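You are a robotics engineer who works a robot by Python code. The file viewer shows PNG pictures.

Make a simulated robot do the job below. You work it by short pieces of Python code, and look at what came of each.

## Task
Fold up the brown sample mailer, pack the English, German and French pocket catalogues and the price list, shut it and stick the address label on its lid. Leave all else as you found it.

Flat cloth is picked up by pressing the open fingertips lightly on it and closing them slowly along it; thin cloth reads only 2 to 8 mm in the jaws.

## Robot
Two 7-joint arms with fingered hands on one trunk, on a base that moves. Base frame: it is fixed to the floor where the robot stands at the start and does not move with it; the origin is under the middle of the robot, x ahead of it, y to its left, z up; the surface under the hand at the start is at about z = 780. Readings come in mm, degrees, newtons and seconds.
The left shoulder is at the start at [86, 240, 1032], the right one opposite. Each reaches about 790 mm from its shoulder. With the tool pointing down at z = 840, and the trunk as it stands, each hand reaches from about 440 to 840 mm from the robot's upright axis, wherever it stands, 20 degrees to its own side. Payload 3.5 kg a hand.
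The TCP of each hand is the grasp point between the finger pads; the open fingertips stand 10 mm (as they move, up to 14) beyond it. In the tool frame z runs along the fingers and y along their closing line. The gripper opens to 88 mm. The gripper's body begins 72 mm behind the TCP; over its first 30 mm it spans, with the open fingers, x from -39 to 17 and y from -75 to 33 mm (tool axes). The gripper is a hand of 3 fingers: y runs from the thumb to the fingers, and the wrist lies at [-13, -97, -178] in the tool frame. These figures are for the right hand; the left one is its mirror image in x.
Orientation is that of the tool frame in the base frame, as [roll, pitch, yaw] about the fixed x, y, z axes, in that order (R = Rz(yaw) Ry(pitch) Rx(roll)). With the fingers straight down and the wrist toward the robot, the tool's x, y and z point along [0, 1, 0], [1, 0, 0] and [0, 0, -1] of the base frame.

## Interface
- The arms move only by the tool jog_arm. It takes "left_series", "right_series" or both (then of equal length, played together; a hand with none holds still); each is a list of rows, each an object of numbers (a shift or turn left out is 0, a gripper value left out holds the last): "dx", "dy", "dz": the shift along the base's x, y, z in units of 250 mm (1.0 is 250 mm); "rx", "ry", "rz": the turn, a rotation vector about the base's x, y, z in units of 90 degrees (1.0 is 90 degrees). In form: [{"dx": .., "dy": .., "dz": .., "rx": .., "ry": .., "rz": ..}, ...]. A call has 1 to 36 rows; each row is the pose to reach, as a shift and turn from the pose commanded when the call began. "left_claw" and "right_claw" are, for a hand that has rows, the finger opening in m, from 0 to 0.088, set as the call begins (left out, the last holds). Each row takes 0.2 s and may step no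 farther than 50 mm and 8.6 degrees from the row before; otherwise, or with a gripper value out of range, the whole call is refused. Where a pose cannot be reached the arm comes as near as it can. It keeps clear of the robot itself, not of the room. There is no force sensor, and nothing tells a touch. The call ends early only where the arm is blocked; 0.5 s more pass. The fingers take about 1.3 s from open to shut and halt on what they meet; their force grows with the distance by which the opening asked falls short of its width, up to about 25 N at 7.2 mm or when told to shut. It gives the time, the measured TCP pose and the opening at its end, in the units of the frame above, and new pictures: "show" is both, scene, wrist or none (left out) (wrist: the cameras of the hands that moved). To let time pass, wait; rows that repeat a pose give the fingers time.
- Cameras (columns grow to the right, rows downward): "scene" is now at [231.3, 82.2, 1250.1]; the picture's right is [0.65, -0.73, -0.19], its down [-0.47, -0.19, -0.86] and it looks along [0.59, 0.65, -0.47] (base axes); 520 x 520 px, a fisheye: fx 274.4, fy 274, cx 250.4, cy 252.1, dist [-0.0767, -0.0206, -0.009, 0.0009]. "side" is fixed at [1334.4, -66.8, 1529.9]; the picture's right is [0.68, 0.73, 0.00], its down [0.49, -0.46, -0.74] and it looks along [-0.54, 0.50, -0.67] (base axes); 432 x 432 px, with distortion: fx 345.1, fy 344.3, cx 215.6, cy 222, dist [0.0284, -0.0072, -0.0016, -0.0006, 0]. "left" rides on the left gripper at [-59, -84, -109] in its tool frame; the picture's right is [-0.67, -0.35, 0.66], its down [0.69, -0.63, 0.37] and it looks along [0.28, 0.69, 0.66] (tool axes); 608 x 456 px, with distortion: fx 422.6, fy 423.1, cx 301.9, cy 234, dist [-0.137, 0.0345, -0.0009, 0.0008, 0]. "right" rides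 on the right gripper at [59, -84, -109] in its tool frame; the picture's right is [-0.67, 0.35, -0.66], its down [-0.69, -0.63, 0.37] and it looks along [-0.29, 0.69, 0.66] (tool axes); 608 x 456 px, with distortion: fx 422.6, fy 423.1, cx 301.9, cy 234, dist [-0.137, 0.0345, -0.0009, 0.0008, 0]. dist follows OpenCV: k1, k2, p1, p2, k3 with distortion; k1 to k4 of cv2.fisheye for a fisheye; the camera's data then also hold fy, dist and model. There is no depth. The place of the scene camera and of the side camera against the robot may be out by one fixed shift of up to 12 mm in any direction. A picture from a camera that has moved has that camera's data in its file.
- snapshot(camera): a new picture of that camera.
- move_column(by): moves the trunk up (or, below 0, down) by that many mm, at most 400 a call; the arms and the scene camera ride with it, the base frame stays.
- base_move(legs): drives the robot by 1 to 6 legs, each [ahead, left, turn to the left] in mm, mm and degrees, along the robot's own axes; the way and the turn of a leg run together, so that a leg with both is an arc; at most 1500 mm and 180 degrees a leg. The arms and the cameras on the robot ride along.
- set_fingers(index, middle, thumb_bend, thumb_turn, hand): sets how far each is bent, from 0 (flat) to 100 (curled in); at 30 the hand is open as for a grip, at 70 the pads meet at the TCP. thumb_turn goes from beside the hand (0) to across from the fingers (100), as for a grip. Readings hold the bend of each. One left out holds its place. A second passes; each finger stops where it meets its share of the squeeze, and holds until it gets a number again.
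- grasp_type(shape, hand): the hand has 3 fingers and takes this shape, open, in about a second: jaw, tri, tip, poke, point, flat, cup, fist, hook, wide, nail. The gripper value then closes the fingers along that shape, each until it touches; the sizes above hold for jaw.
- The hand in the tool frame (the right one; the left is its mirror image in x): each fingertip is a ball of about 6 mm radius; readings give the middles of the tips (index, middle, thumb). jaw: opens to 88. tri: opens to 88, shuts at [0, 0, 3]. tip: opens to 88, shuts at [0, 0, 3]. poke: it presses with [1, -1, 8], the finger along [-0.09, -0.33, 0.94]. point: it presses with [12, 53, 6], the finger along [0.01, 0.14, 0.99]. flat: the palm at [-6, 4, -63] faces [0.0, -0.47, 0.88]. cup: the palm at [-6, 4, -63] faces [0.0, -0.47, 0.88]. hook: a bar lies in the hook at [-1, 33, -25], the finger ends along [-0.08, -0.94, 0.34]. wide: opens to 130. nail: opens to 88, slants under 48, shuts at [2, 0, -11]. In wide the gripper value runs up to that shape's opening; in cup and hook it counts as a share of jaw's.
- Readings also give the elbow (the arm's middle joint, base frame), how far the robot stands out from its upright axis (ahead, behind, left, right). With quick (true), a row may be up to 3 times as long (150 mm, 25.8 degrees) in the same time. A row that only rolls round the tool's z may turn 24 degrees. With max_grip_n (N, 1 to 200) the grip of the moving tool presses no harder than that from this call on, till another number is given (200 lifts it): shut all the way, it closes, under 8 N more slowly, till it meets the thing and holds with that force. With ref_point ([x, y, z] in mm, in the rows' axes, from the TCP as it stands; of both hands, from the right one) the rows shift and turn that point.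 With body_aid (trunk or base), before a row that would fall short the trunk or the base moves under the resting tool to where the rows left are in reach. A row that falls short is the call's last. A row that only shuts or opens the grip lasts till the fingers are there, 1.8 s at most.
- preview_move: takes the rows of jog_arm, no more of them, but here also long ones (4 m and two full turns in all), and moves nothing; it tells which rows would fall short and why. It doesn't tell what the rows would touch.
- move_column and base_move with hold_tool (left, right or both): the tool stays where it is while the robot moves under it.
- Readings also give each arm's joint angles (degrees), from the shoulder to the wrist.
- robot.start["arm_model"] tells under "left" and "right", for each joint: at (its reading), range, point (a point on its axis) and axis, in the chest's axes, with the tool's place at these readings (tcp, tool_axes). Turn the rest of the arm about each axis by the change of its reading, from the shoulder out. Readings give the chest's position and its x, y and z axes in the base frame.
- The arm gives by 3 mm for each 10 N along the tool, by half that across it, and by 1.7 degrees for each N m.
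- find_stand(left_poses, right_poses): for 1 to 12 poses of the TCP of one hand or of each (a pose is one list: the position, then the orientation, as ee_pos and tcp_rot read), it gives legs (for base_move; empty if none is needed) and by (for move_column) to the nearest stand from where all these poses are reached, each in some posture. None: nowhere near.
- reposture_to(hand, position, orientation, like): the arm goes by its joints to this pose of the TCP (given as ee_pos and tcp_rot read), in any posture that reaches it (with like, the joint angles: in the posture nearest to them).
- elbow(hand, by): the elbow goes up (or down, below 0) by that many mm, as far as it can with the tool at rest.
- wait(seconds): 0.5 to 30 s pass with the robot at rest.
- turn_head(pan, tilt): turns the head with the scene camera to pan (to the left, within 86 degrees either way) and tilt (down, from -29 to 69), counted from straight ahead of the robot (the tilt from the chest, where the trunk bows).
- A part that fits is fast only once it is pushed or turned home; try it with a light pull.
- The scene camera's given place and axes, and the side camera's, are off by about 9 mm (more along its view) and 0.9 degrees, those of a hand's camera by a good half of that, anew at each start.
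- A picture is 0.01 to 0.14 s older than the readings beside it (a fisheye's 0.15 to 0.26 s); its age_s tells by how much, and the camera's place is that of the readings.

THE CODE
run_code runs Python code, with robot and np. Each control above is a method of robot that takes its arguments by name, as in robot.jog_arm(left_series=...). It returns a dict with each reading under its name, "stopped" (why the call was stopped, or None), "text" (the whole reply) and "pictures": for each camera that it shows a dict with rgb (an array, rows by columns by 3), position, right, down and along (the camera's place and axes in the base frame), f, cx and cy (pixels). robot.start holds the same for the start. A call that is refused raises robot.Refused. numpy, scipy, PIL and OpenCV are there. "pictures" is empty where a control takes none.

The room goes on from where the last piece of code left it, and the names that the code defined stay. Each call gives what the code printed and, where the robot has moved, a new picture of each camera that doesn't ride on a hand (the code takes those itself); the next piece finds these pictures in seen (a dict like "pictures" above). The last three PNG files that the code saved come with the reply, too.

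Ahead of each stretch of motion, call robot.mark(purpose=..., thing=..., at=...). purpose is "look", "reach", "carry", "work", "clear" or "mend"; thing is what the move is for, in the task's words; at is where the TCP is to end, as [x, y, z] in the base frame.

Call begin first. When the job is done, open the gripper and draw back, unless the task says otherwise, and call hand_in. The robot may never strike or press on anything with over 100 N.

Request:
begin()

```text
The code runs in /workdir/runs/start0.
t: 0.0
left_ee_pos: [357.8, 433.6, 1046.1]
left_tcp_rot: [179.8, -0.1, 90.0]
left_gripper_width: 87.8
left_shape: jaw
left_bend: [30.0, 30.0, 30.0, 97.0]
left_fingertips: [[-4.8, 48.6, 2.1], [9.3, 49.6, 2.9], [-0.1, -49.7, 1.1]]
left_joint angles: [-22.8, 84.1, 82.6, 123.6, 136.3, -115.3, 63.8]
left_elbow: [56.3, 541.3, 1043.0]
right_ee_pos: [460.6, 50.7, 994.0]
right_tcp_rot: [-179.9, 0.0, 89.9]
right_gripper_width: 87.5
right_shape: jaw
right_bend: [30.0, 30.0, 30.0, 97.0]
right_fingertips: [[4.6, 49.8, 1.8], [-9.5, 49.5, 2.9], [-0.3, -50.4, 0.9]]
right_joint angles: [139.5, 39.0, -88.0, 110.9, -124.1, 97.9, -107.0]
right_elbow: [362.6, -249.0, 1234.5]
trunk travel left (down, up): [-125.0, 330.0]
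robot x, y, heading: [1.3, 1.5, -0.1]
stands out: [525.0, 238.0, 608.0, 308.0]
chest position: [57.7, 2.0, 1038.5]
chest axes: [[0.9587, -0.0005, -0.2844], [0.0, 1.0, -0.0018], [0.2844, 0.0017, 0.9587]]
head pan, tilt: [43.1, 16.2]
at 0 s; pictures: scene, side
```

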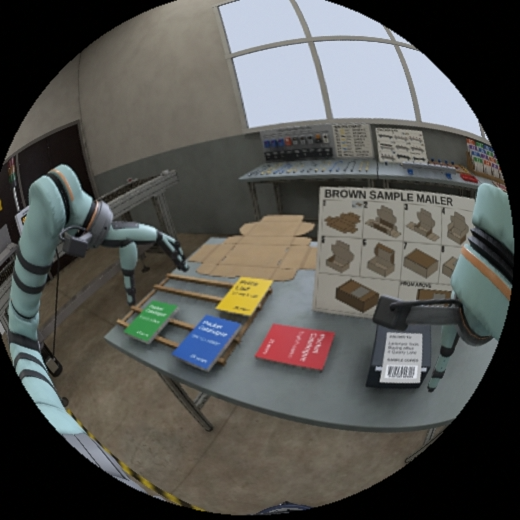

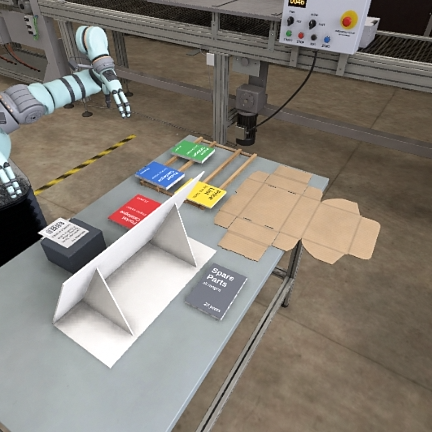

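```python
import cv2, json
from PIL import Image
print(robot.start.keys())
for k,v in robot.start['pictures'].items():
    print(k, {a:(b if a!='rgb' else b.shape) for a,b in v.items()})
print(robot.start['arm_model'])
def save(im,name,box=None,s=1):
    im=np.asarray(im)
    if box is not None:
        x0,y0,x1,y1=box; im=im[y0:y1,x0:x1]
    im=cv2.resize(im,None,fx=s,fy=s,interpolation=cv2.INTER_CUBIC)
    Image.fromarray(im).save(name)
P=robot.start['pictures']
save(P['scene']['rgb'],'a.png',(300,170,520,340),5)
save(P['scene']['rgb'],'b.png',(100,200,350,400),4)
save(P['side']['rgb'],'c.png',(20,120,400,380),3)
```

```text
dict_keys(['stopped', 'text', 't', 'left_ee_pos', 'left_tcp_rot', 'left_gripper_width', 'left_shape', 'left_bend', 'left_fingertips', 'left_joint angles', 'left_elbow', 'right_ee_pos', 'right_tcp_rot', 'right_gripper_width', 'right_shape', 'right_bend', 'right_fingertips', 'right_joint angles', 'right_elbow', 'trunk travel left (down, up)', 'robot x, y, heading', 'stands out', 'chest position', 'chest axes', 'head pan, tilt', 'pictures', 'arm_model'])
scene {'position': array([ 231.3,   82.2, 1250.1]), 'right': array([ 0.6545, -0.7311, -0.1929]), 'down': array([-0.4682, -0.1916, -0.8626]), 'along': array([ 0.5937,  0.6548, -0.4677]), 'f': 274.4, 'cx': 250.4, 'cy': 252.1, 'fy': 274.0, 'dist': array([-0.0767, -0.0206, -0.009 ,  0.0009]), 'model': 'fisheye', 'age_s': 0.199, 'rgb': (520, 520, 3)}
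right {'position': array([ 378.7,  109.2, 1105.1]), 'right': array([ 0.3498, -0.6692,  0.6556]), 'down': array([-0.6301, -0.6859, -0.3641]), 'along': array([ 0.6933, -0.2858, -0.6616]), 'f': 422.6, 'cx': 301.9, 'cy': 234.0, 'fy': 423.1, 'dist': array([-0.137 ,  0.0345, -0.0009,  0.0008,  0.    ]), 'model': 'radial', 'age_s': 0.14, 'rgb': (456, 608, 3)}
left {'position': array([ 273.4,  373.2, 1154.2]), 'right': array([-0.348 , -0.6691, -0.6566]), 'down': array([-0.6278,  0.6866, -0.3667]), 'along': array([ 0.6962,  0.2846, -0.659 ]), 'f': 422.6, 'cx': 301.9, 'cy': 234.0, 'fy': 423.1, 'dist': array([-0.137 ,  0.0345, -0.0009,  0.0008,  0.    ]), 'model': 'radial', 'age_s': 0.135, 'rgb': (456, 608, 3)}
side {'position': array([1334.4,  -66.8, 1529.9]), 'right': array([0.6802, 0.733 , 0.    ]), 'down': array([ 0.4941, -0.4585, -0.7387]), 'along': array([-0.5415,  0.5025, -0.674 ]), 'f': 345.1, 'cx': 215.6, 'cy': 222.0, 'fy': 344.3, 'dist': array([ 0.0284, -0.0072, -0.0016, -0.0006,  0.    ]), 'model': 'radial', 'age_s': 0.117, 'rgb': (432, 432, 3)}
{'left': {'at': [-22.81, 84.1, 82.59, 123.59, 136.33, -115.26, 63.77], 'range': [[-66.0, 170.0], [-23.0, 147.0], [-147.0, 147.0], [2.0, 144.0], [-164.0, 164.0], [-164.0, 164.0], [-172.0, 172.0]], 'point': [[36.4, 171.2, 0.8], [28.6, 238.1, 2.4], [14.8, 327.2, -4.2], [-3.7, 538.9, 5.8], [43.7, 525.3, 88.1], [136.1, 441.4, 237.1], [180.5, 441.5, 204.7]], 'axis': [[0.0014, -0.9548, -0.2971], [0.9229, 0.1156, -0.3672], [0.1522, -0.9857, 0.0722], [0.8696, 0.0989, -0.4838], [-0.4755, 0.4317, -0.7665], [-0.862, -0.3822, -0.333], [-0.8071, -0.0025, 0.5904]], 'slides': [False, False, False, False, False, False, False], 'tcp': [280.3, 429.3, 94.9], 'tool_axes': [[-0.0006, 1.0, 0.0033], [0.9572, -0.0003, 0.2893], [0.2893, 0.0034, -0.9572]]},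 'right': {'at': [139.55, 39.03, -88.04, 110.93, -124.15, 97.93, -106.97], 'range': [[-66.0, 170.0], [-23.0, 147.0], [-147.0, 147.0], [2.0, 144.0], [-164.0, 164.0], [-164.0, 164.0], [-172.0, 172.0]], 'point': [[36.5, -174.8, 0.2], [49.4, -231.9, 33.6], [103.6, -245.2, 104.7], [236.2, -248.2, 271.0], [253.3, -153.8, 268.4], [250.6, 33.7, 217.4], [294.9, 33.9, 184.8]], 'axis': [[-0.0005, -0.9558, 0.2939], [0.763, -0.1903, -0.6177], [0.5998, -0.1477, 0.7864], [-0.7708, 0.1569, 0.6174], [-0.0139, 0.9648, -0.2626], [-0.0887, 0.2551, -0.9628], [0.8052, 0.0023, -0.5931]], 'slides': [False, False, False, False, False, False, False], 'tcp': [394.3, 46.9, 74.7], 'tool_axes': [[-0.0009, 1.0, 0.0026], [0.9582, 0.0001, 0.2861], [0.2861, 0.0028, -0.9582]]}}
at 0 s; pictures: a.png, b.png, c.png
```

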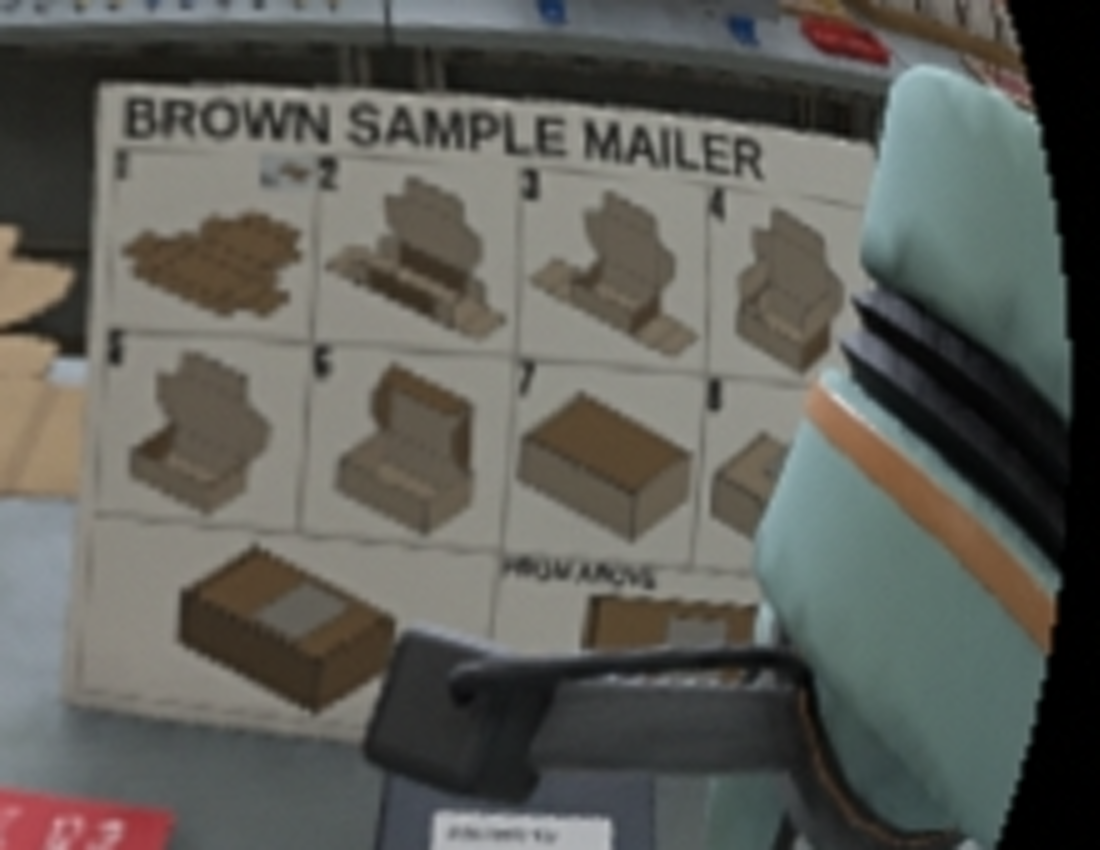

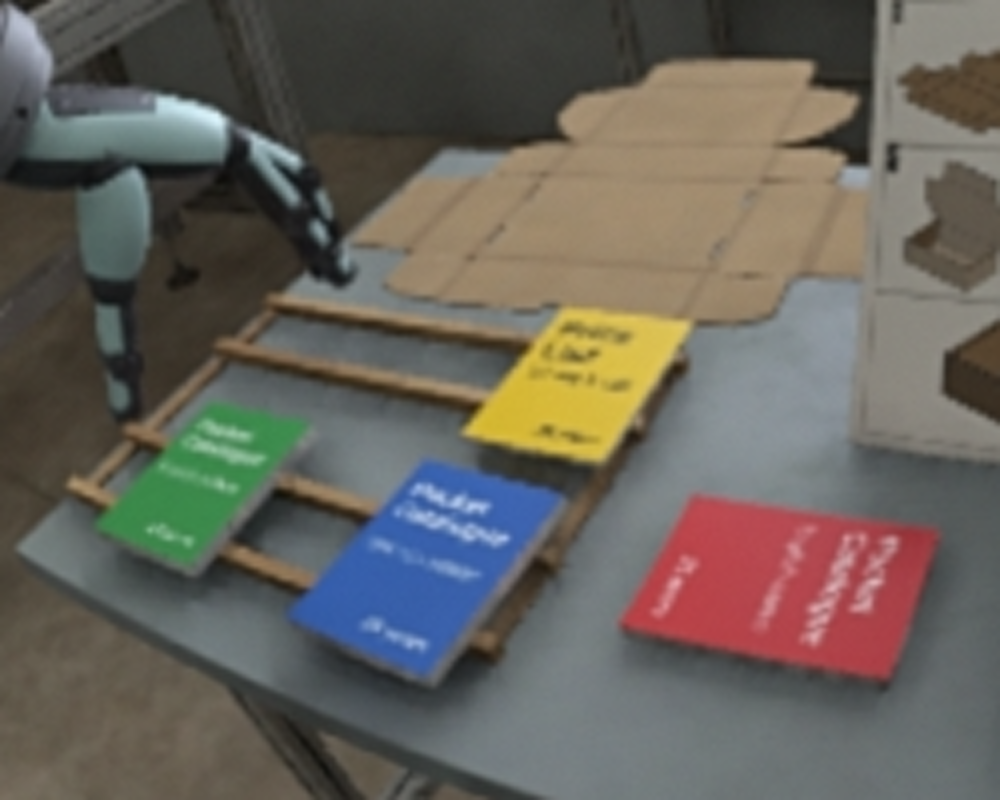

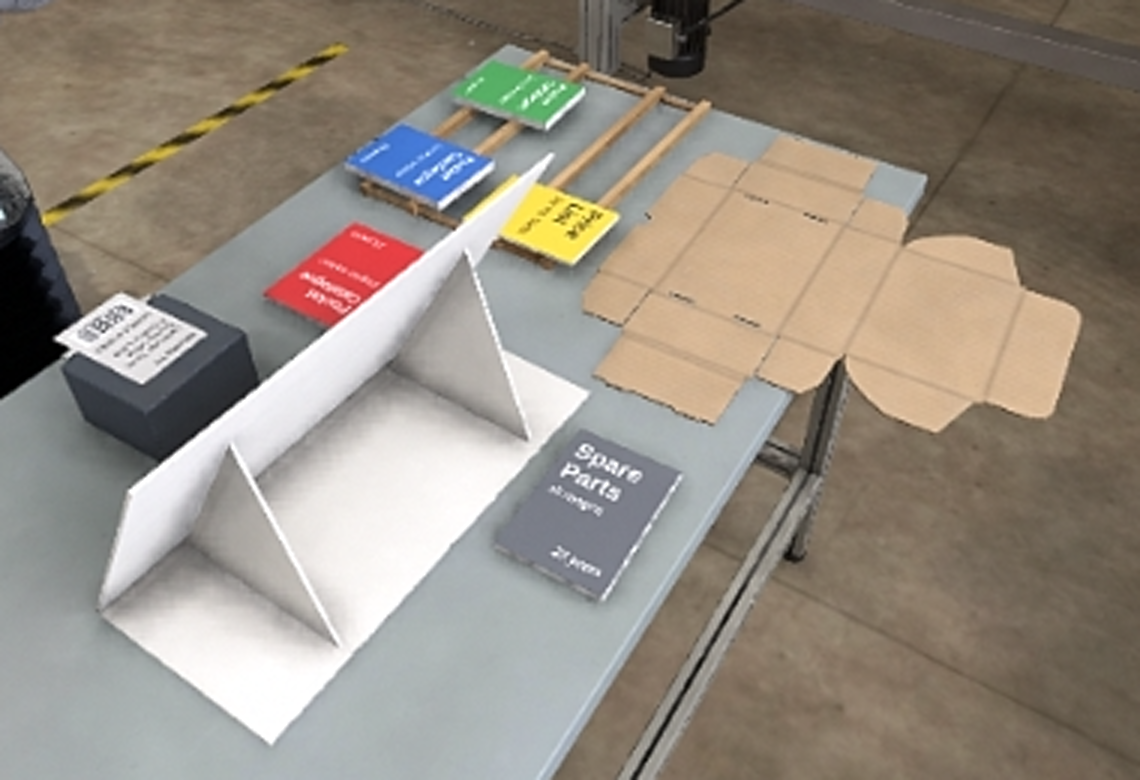

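```python
save(P['right']['rgb'],'a.png',None,2)
save(P['left']['rgb'],'b.png',None,2)
print(robot.start['text'])
print([m for m in dir(robot) if not m.startswith('_')])
```

```text
t: 0.0
left_ee_pos: [357.8, 433.6, 1046.1]
left_tcp_rot: [179.8, -0.1, 90.0]
left_gripper_width: 87.8
left_shape: jaw
left_bend: [30.0, 30.0, 30.0, 97.0]
left_fingertips: [[-4.8, 48.6, 2.1], [9.3, 49.6, 2.9], [-0.1, -49.7, 1.1]]
left_joint angles: [-22.8, 84.1, 82.6, 123.6, 136.3, -115.3, 63.8]
left_elbow: [56.3, 541.3, 1043.0]
right_ee_pos: [460.6, 50.7, 994.0]
right_tcp_rot: [-179.9, 0.0, 89.9]
right_gripper_width: 87.5
right_shape: jaw
right_bend: [30.0, 30.0, 30.0, 97.0]
right_fingertips: [[4.6, 49.8, 1.8], [-9.5, 49.5, 2.9], [-0.3, -50.4, 0.9]]
right_joint angles: [139.5, 39.0, -88.0, 110.9, -124.1, 97.9, -107.0]
right_elbow: [362.6, -249.0, 1234.5]
trunk travel left (down, up): [-125.0, 330.0]
robot x, y, heading: [1.3, 1.5, -0.1]
stands out: [525.0, 238.0, 608.0, 308.0]
chest position: [57.7, 2.0, 1038.5]
chest axes: [[0.9587, -0.0005, -0.2844], [0.0, 1.0, -0.0018], [0.2844, 0.0017, 0.9587]]
head pan, tilt: [43.1, 16.2]
['Refused', 'start']
at 0 s; pictures: a.png, b.png
```

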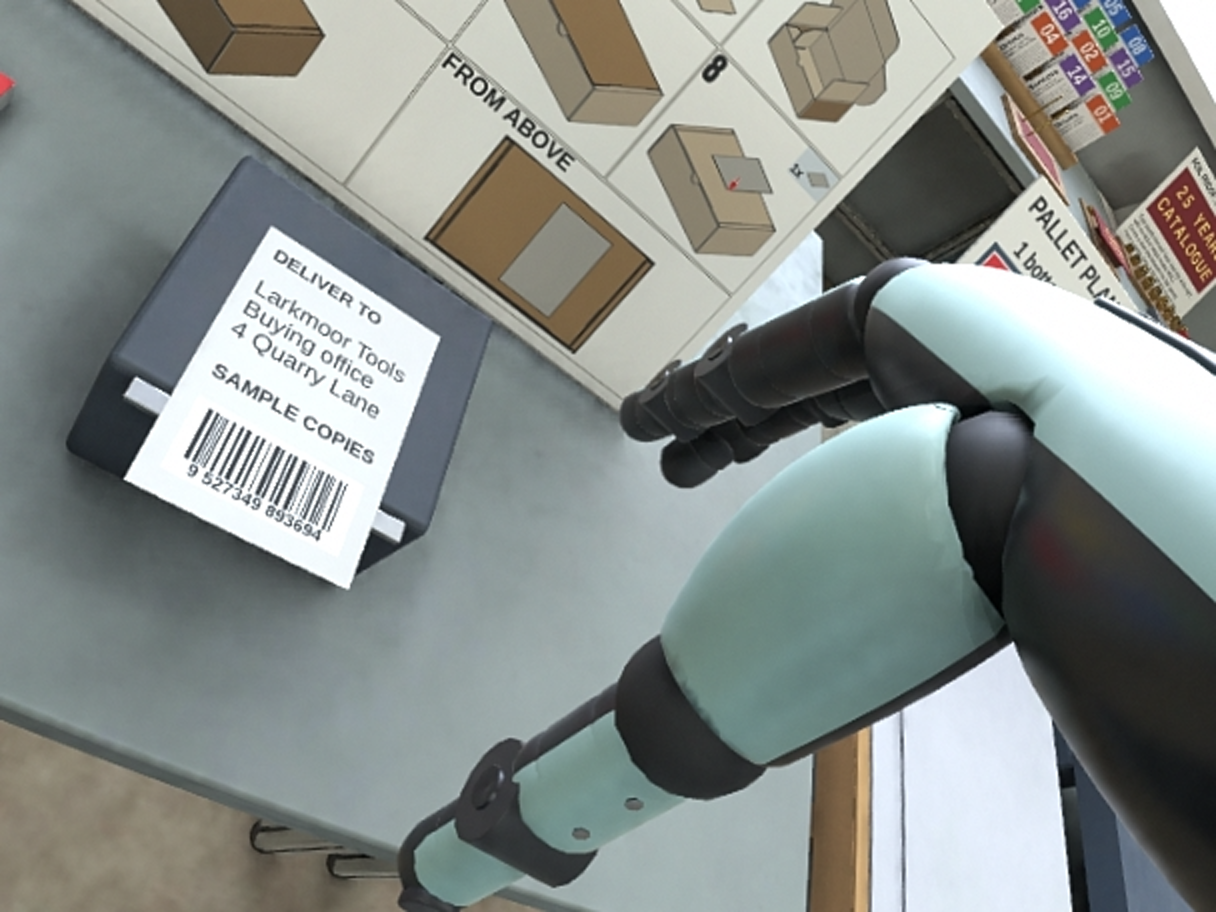

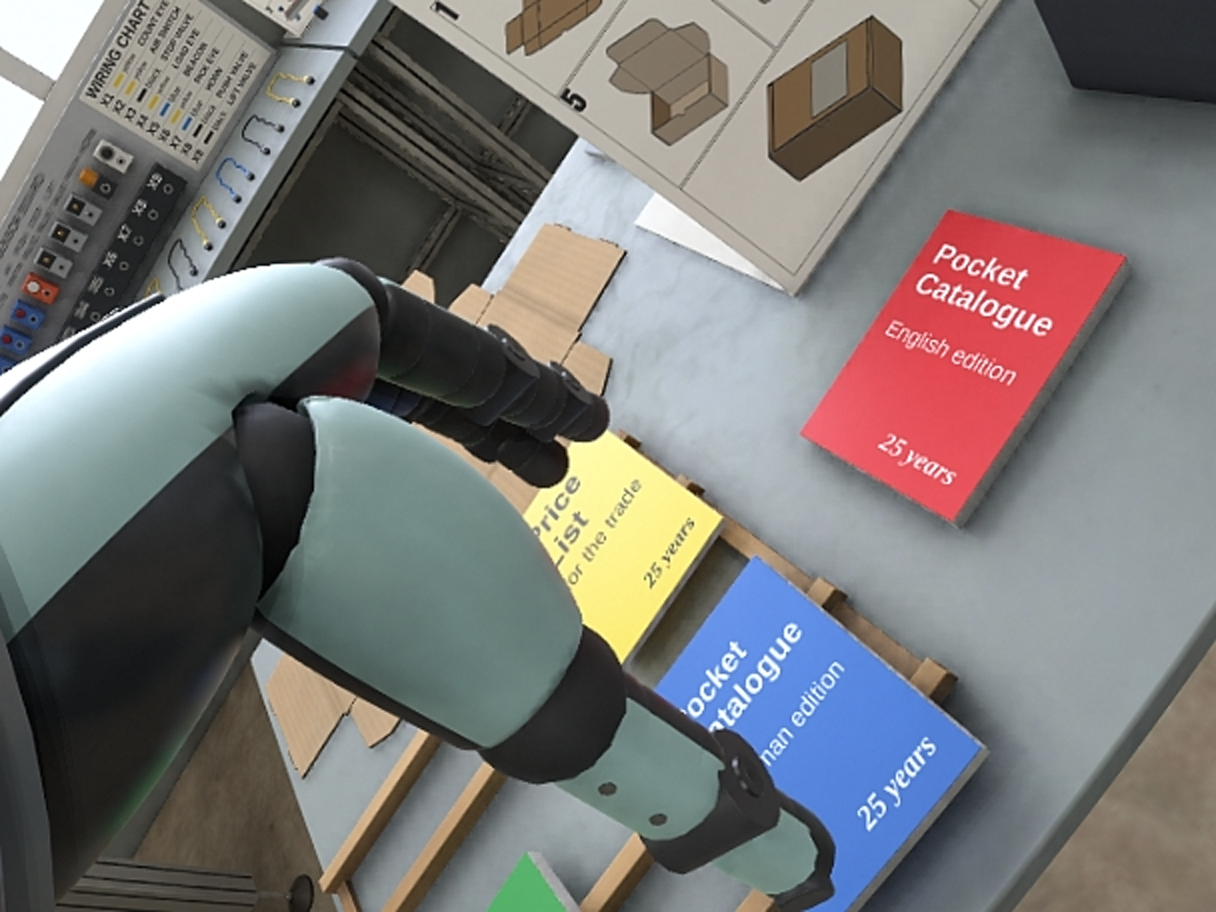

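```python
from scipy.spatial.transform import Rotation as Rot
def camR(c): return np.array([c['right'],c['down'],c['along']])
def proj(c,pts):
    pts=np.asarray(pts,float); sh=pts.shape[:-1]
    q=(pts.reshape(-1,3)-c['position'])@camR(c).T
    fx=c['f']; fy=c.get('fy',fx); d=c['dist']
    if c['model']=='fisheye':
        r=np.hypot(q[:,0],q[:,1]); th=np.arctan2(r,q[:,2])
        td=th*(1+d[0]*th**2+d[1]*th**4+d[2]*th**6+d[3]*th**8)
        s=td/np.maximum(r,1e-9); u=fx*q[:,0]*s+c['cx']; v=fy*q[:,1]*s+c['cy']
        bad=th>1.4
    else:
        z=np.maximum(q[:,2],1e-6); x=q[:,0]/z; y=q[:,1]/z; r2=x*x+y*y
        k=1+d[0]*r2+d[1]*r2**2+d[4]*r2**3
        u=fx*(x*k+2*d[2]*x*y+d[3]*(r2+2*x*x))+c['cx']; v=fy*(y*k+d[2]*(r2+2*y*y)+2*d[3]*x*y)+c['cy']
        bad=(q[:,2]<=1)|(r2>2.0)
    u=np.where(bad,-1e4,u); v=np.where(bad,-1e4,v)
    return np.stack([u,v],-1).reshape(sh+(2,))
def ray(c,uv):
    K=np.array([[c['f'],0,c['cx']],[0,c.get('fy',c['f']),c['cy']],[0,0,1.]])
    p=np.array(uv,float).reshape(-1,1,2)
    if c['model']=='fisheye': n=cv2.fisheye.undistortPoints(p,K,np.array(c['dist'],float))
    else: n=cv2.undistortPointsIter(p,K,np.array(c['dist'],float),None,None,(3,100,1e-9))
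    n=n.reshape(-1,2); d=np.c_[n,np.ones(len(n))]@camR(c)
    d/=np.linalg.norm(d,axis=1,keepdims=True)
    return d[0] if np.ndim(uv)==1 else d
def onz(c,uv,z):
    d=ray(c,uv); t=(z-c['position'][2])/d[...,2]
    return c['position']+d*np.asarray(t)[...,None]
def tri(*obs):
    A=np.zeros((3,3));b=np.zeros(3)
    for c,uv in obs:
        d=ray(c,uv);M=np.eye(3)-np.outer(d,d);A+=M;b+=M@c['position']
    p=np.linalg.solve(A,b)
    return p,[float(np.linalg.norm(np.cross(p-c['position'],ray(c,uv)))) for c,uv in obs]
def ortho(c,z,xr,yr,s=1.5,name=None,grid=50):
    # picture: up = +x, left = +y
    xs=np.arange(xr[1],xr[0],-1/s); ys=np.arange(yr[1],yr[0],-1/s)
    X,Y=np.meshgrid(xs,ys,indexing='ij')
    uv=proj(c,np.stack([X,Y,np.full_like(X,z)],-1)).astype(np.float32)
    im=cv2.remap(np.asarray(c['rgb']),uv[...,0],uv[...,1],cv2.INTER_CUBIC).copy()
    if grid:
        ov=im.copy()
        for x in range(int(np.ceil(xr[0]/grid)*grid),int(xr[1]),grid):
            r=int(round((xr[1]-x)*s)); cv2.line(ov,(0,r),(im.shape[1],r),(0,255,255),1); cv2.putText(im,str(x),(2,r-2),0,0.45,(255,255,0),1);cv2.putText(ov,str(x),(2,r-2),0,0.45,(255,255,0),1)
        for y in range(int(np.ceil(yr[0]/grid)*grid),int(yr[1]),grid):
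            q=int(round((yr[1]-y)*s)); cv2.line(ov,(q,0),(q,im.shape[0]),(0,255,255),1); cv2.putText(im,str(y),(q+2,12),0,0.45,(255,255,0),1);cv2.putText(ov,str(y),(q+2,12),0,0.45,(255,255,0),1)
        im=cv2.addWeighted(im,0.7,ov,0.3,0)
    if name: Image.fromarray(im).save(name)
    return im
ortho(P['side'],780,(250,1250),(-100,1000),1.0,'a.png')
ortho(P['scene'],780,(250,1250),(-100,1000),1.0,'b.png')
ortho(P['left'],780,(250,1250),(-100,1000),1.0,'c.png');
```

```text
at 0 s; pictures: a.png, b.png, c.png
```

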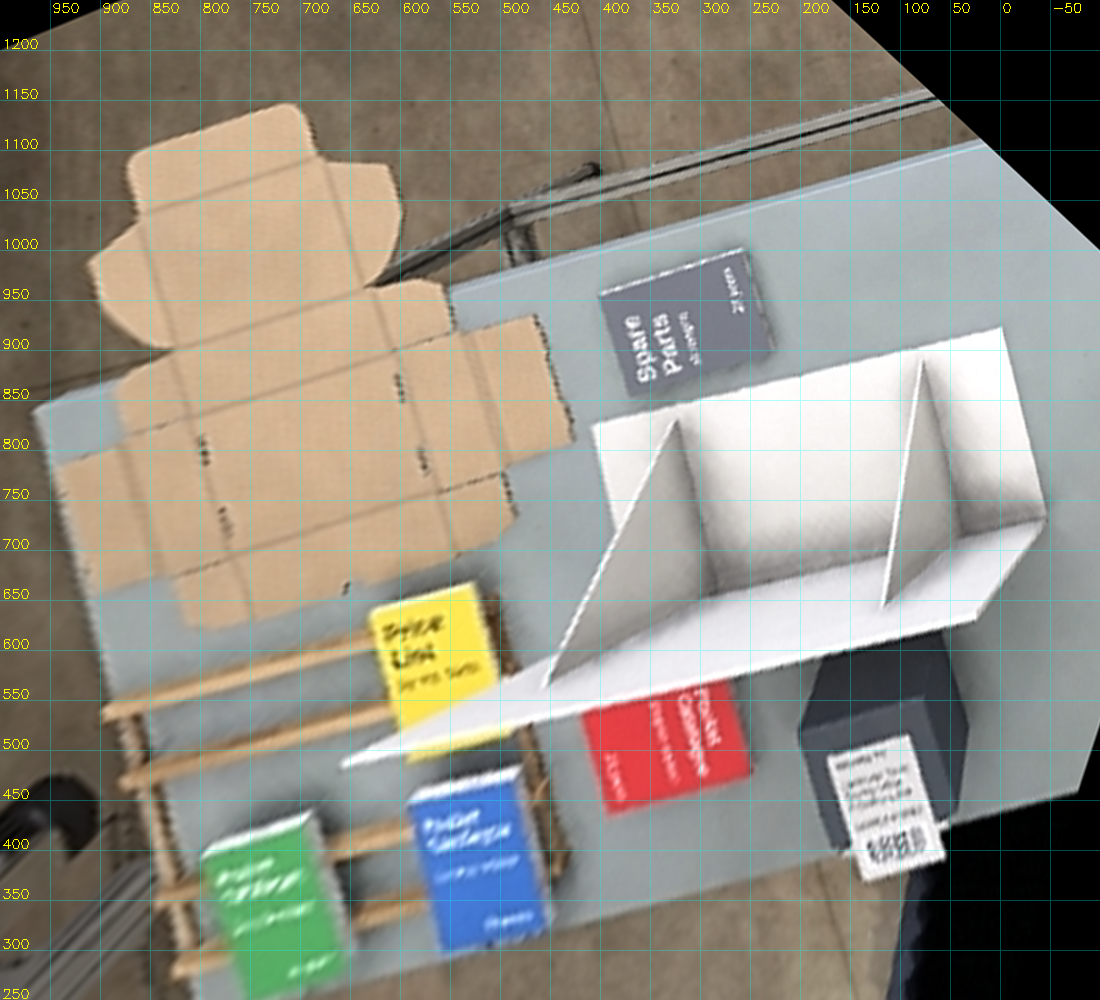

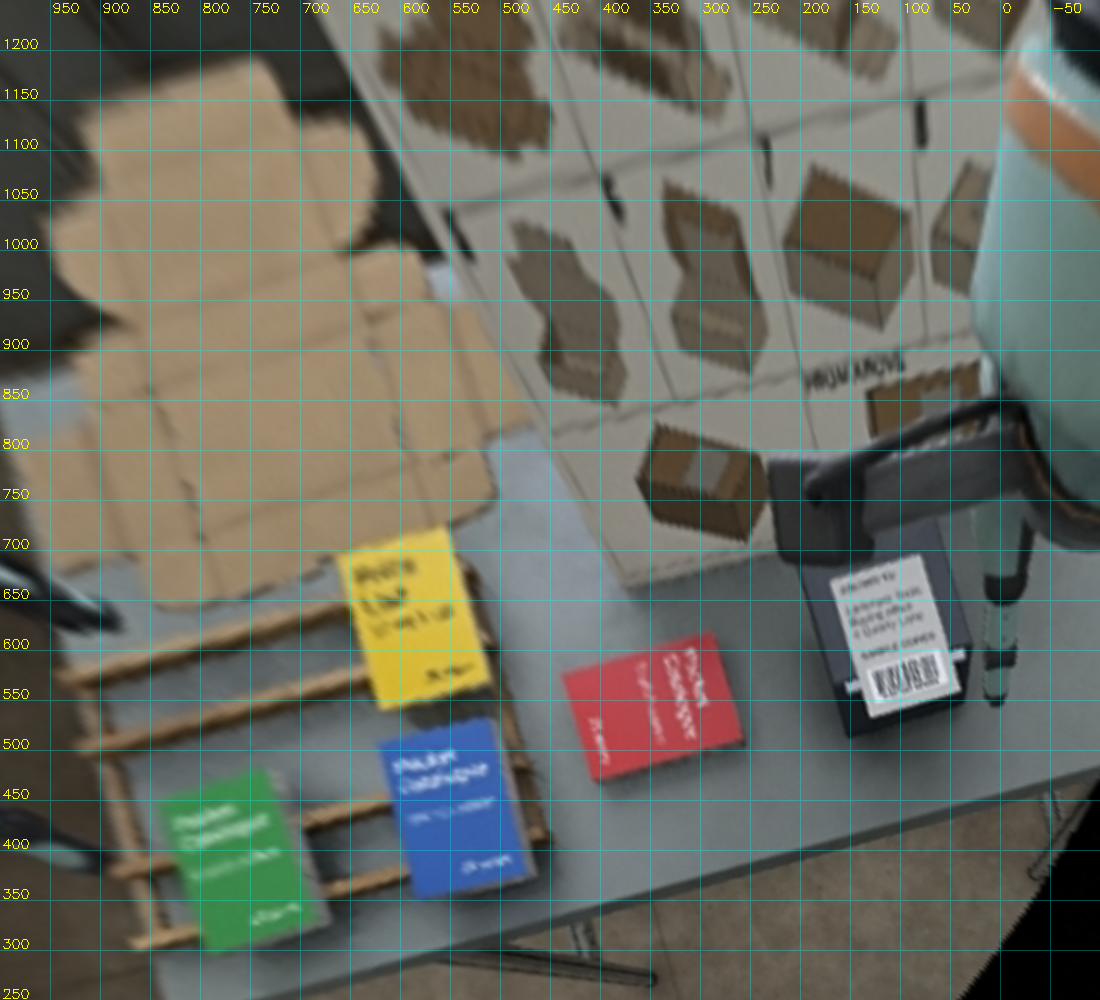

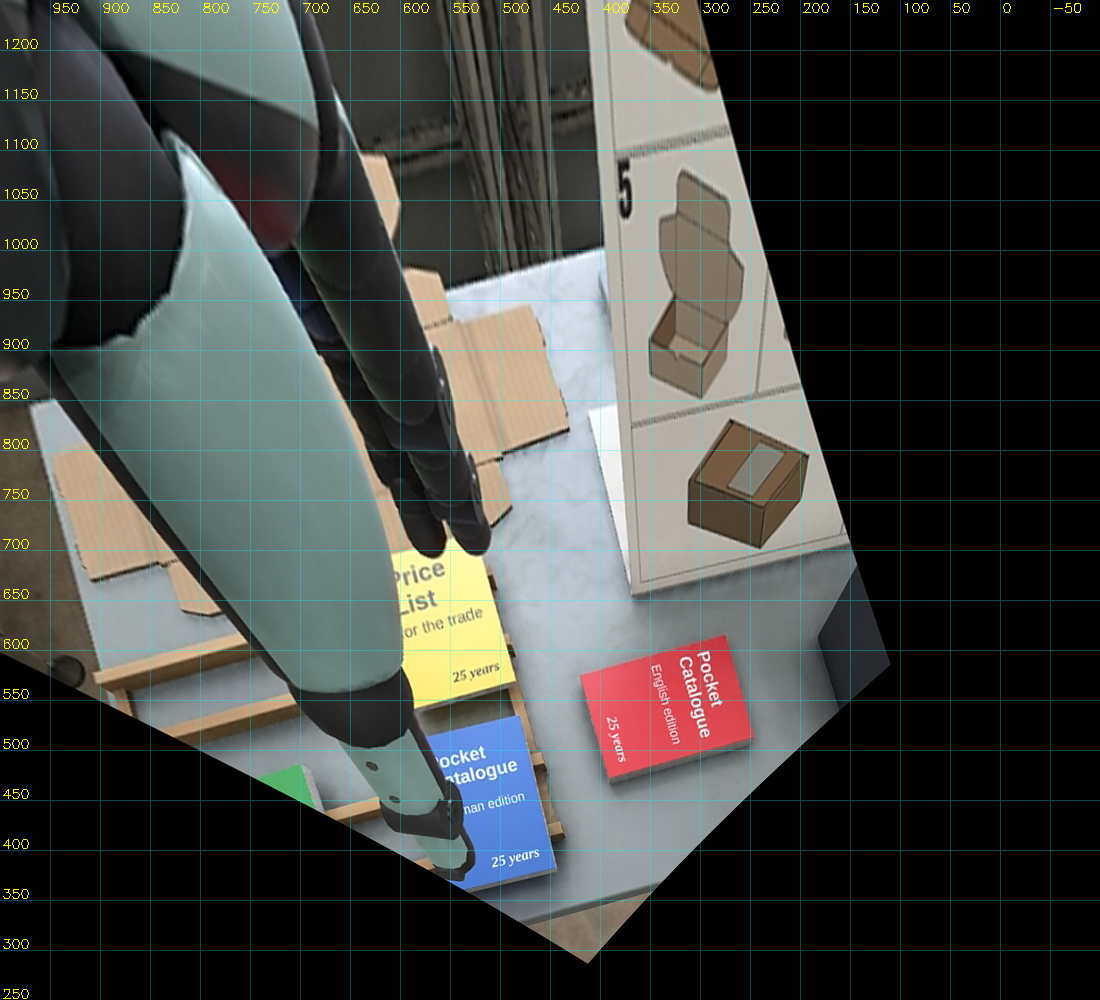

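```python
def snap(cam,n=1):
    acc=None
    for i in range(n):
        r=robot.snapshot(camera=cam); c=dict(r['pictures'][cam])
        a=np.asarray(c['rgb']).astype(float); acc=a if acc is None else acc+a
    c['rgb']=(acc/n).round().astype(np.uint8)
    return c
S0=snap('side',4); C0=snap('scene',4)
ortho(S0,782,(580,1180),(400,1000),2.0,'a.png')
save(S0['rgb'],'b.png',(200,155,390,275),6)
save(C0['rgb'],'c.png',(170,205,330,300),7)
```

```text
at 0 s; pictures: a.png, b.png, c.png
```

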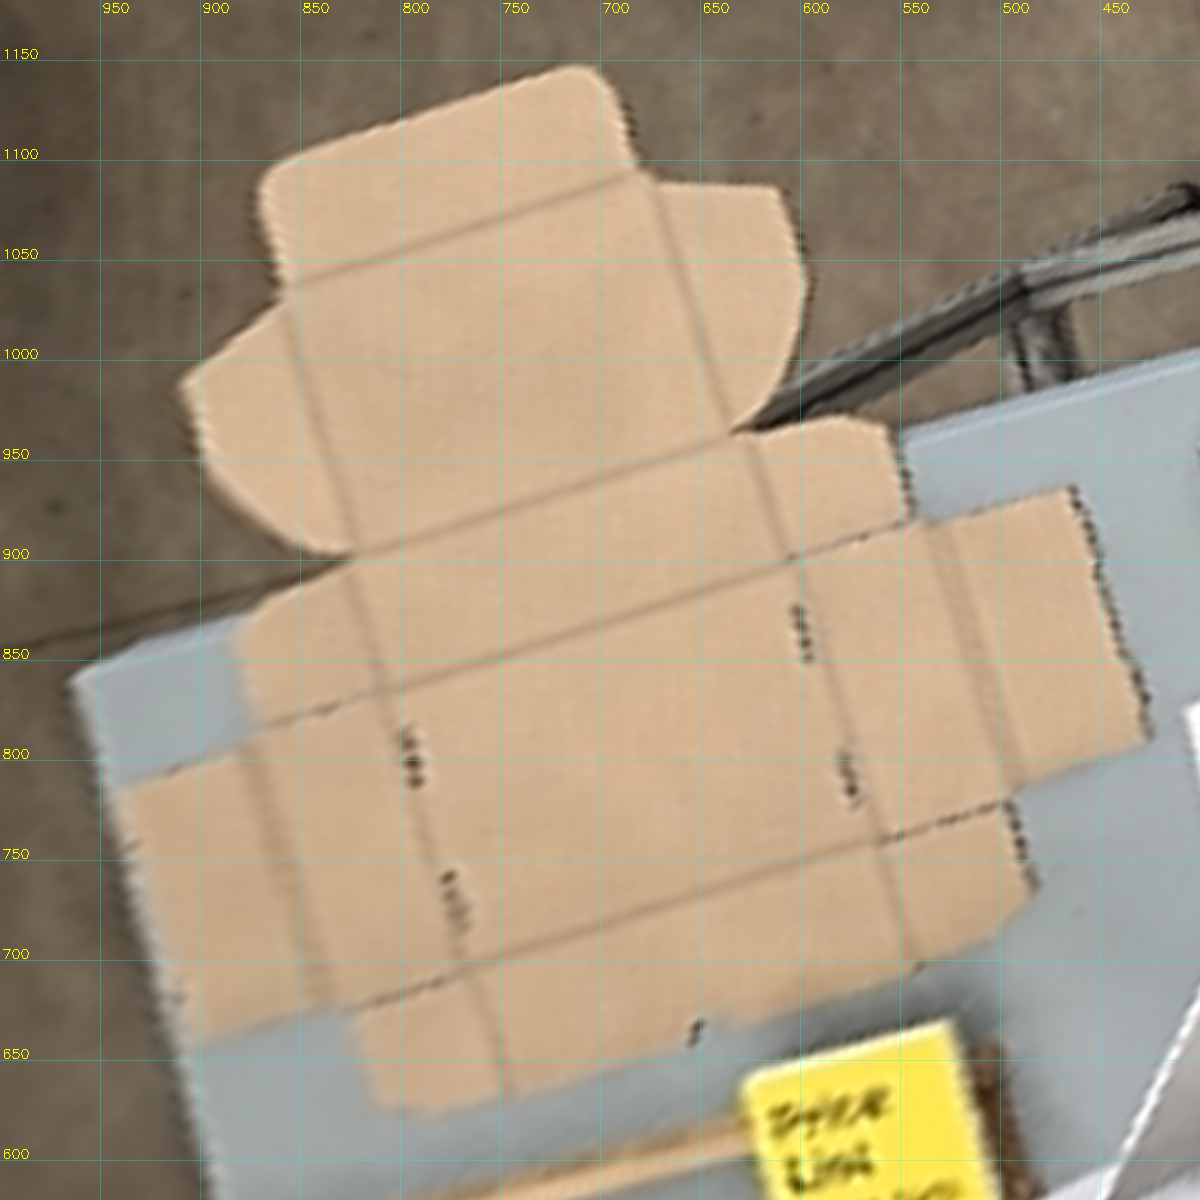

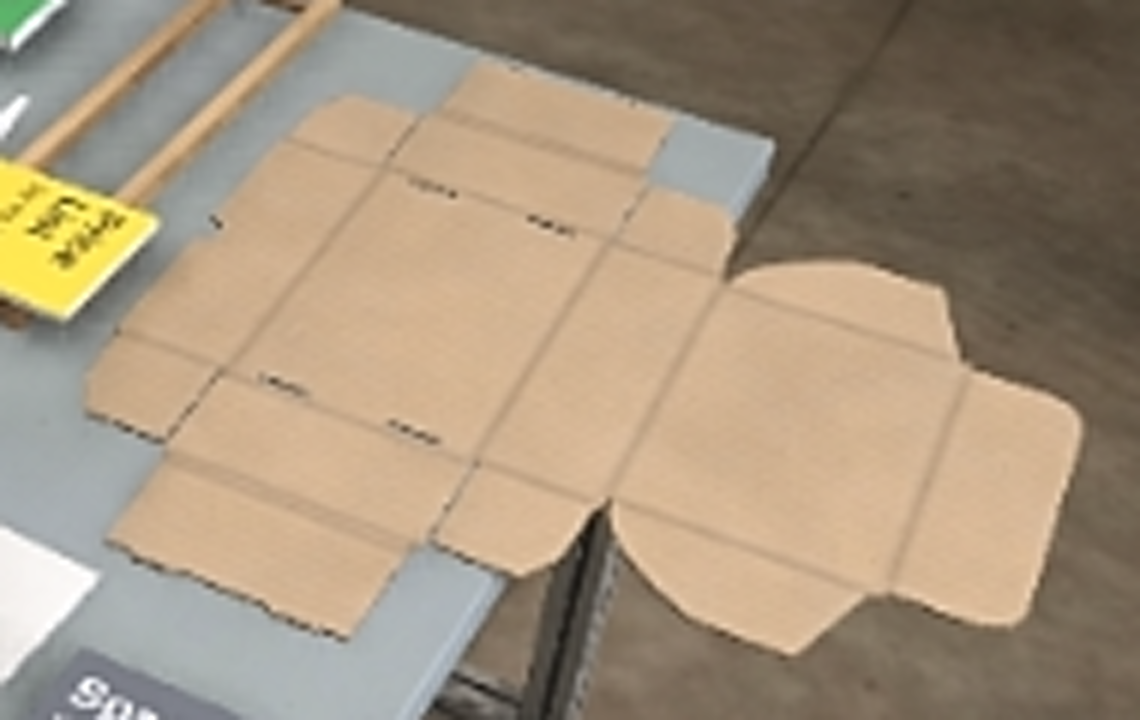

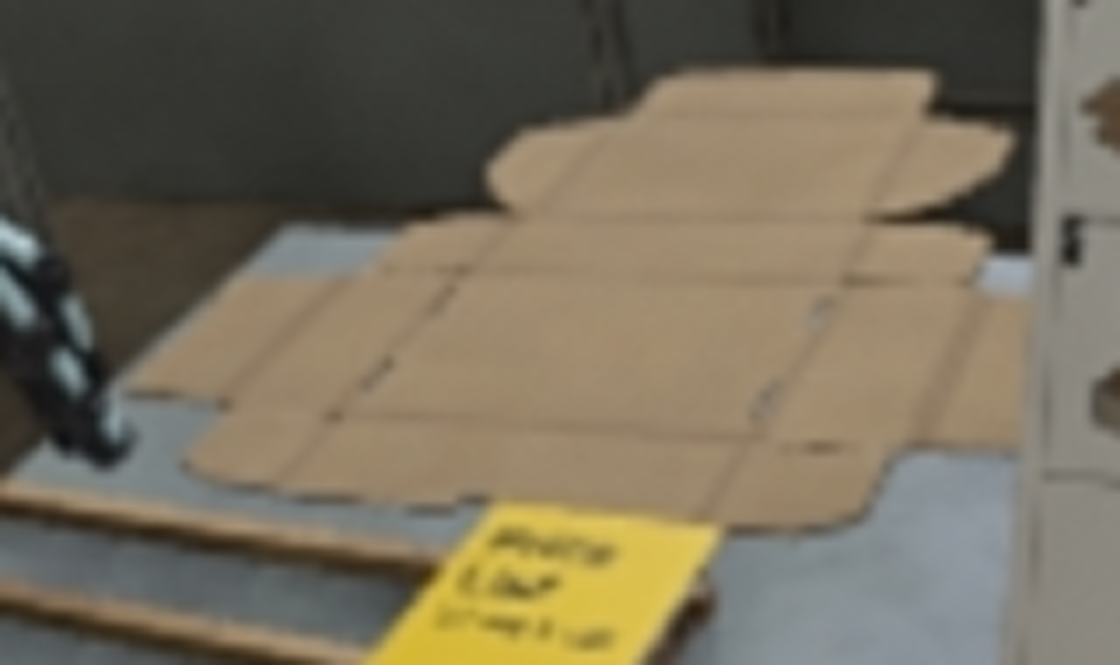

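```python
robot.mark(purpose="look",thing="free room on the table for the mailer",at=robot.start['right_ee_pos'])
r=robot.turn_head(pan=-25,tilt=18)
C1=snap('scene',3)
save(C1['rgb'],'a.png',None,2)
ortho(C1,780,(100,1500),(-1200,400),0.7,'b.png',grid=100);
```

```text
at 2 s; pictures: scene, side, a.png, b.png
```

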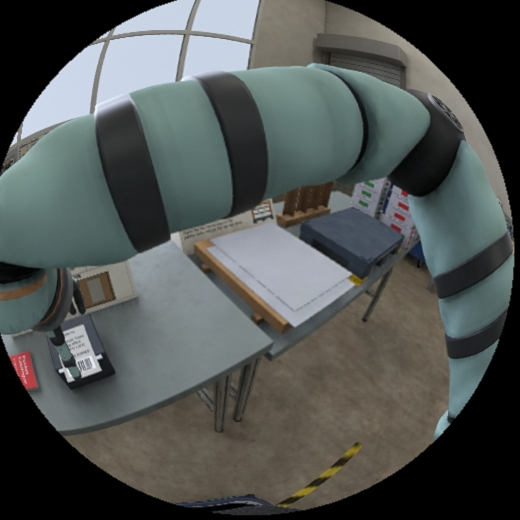

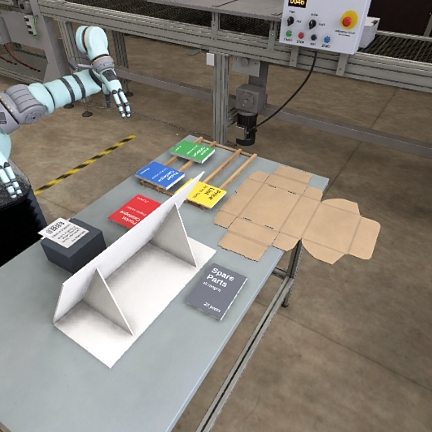

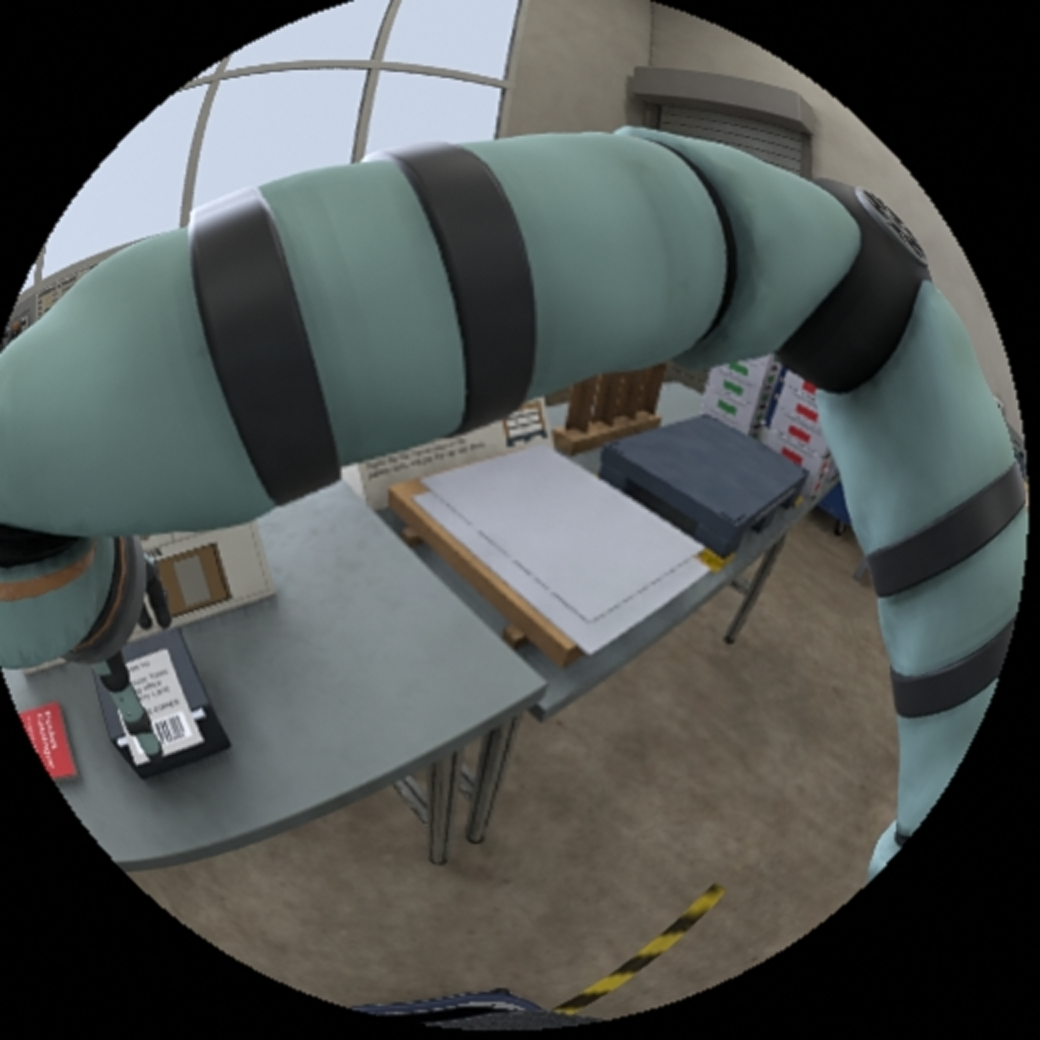

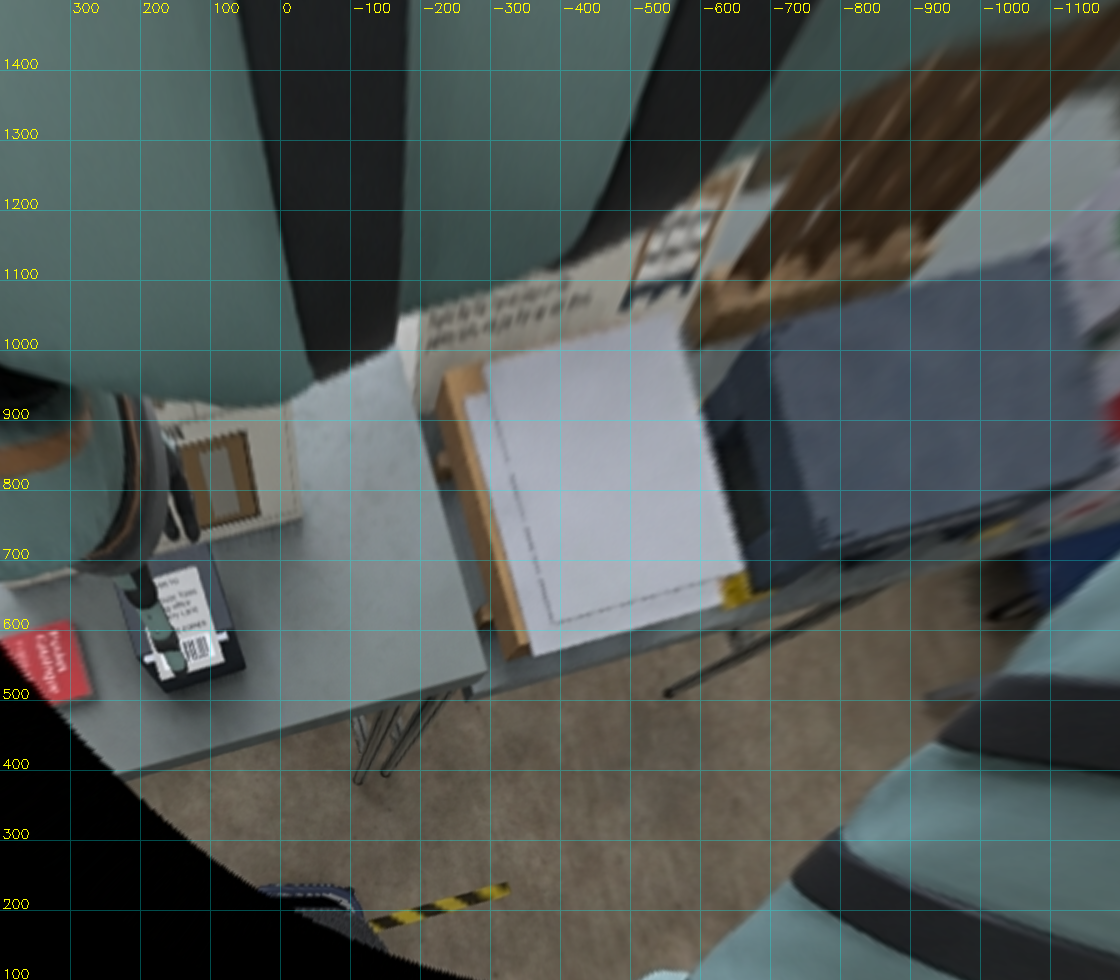

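```python
robot.mark(purpose="look",thing="room to stand by the mailer",at=robot.start['left_ee_pos'])
r=robot.turn_head(pan=68,tilt=18)
C2=snap('scene',3)
save(C2['rgb'],'a.png',None,2)
ortho(C2,0,(-1000,3000),(0,4000),0.25,'b.png',grid=500);
ortho(S0,0,(-1500,2500),(0,4000),0.25,'c.png',grid=500);
```

```text
at 4 s; pictures: scene, side, a.png, b.png, c.png
```

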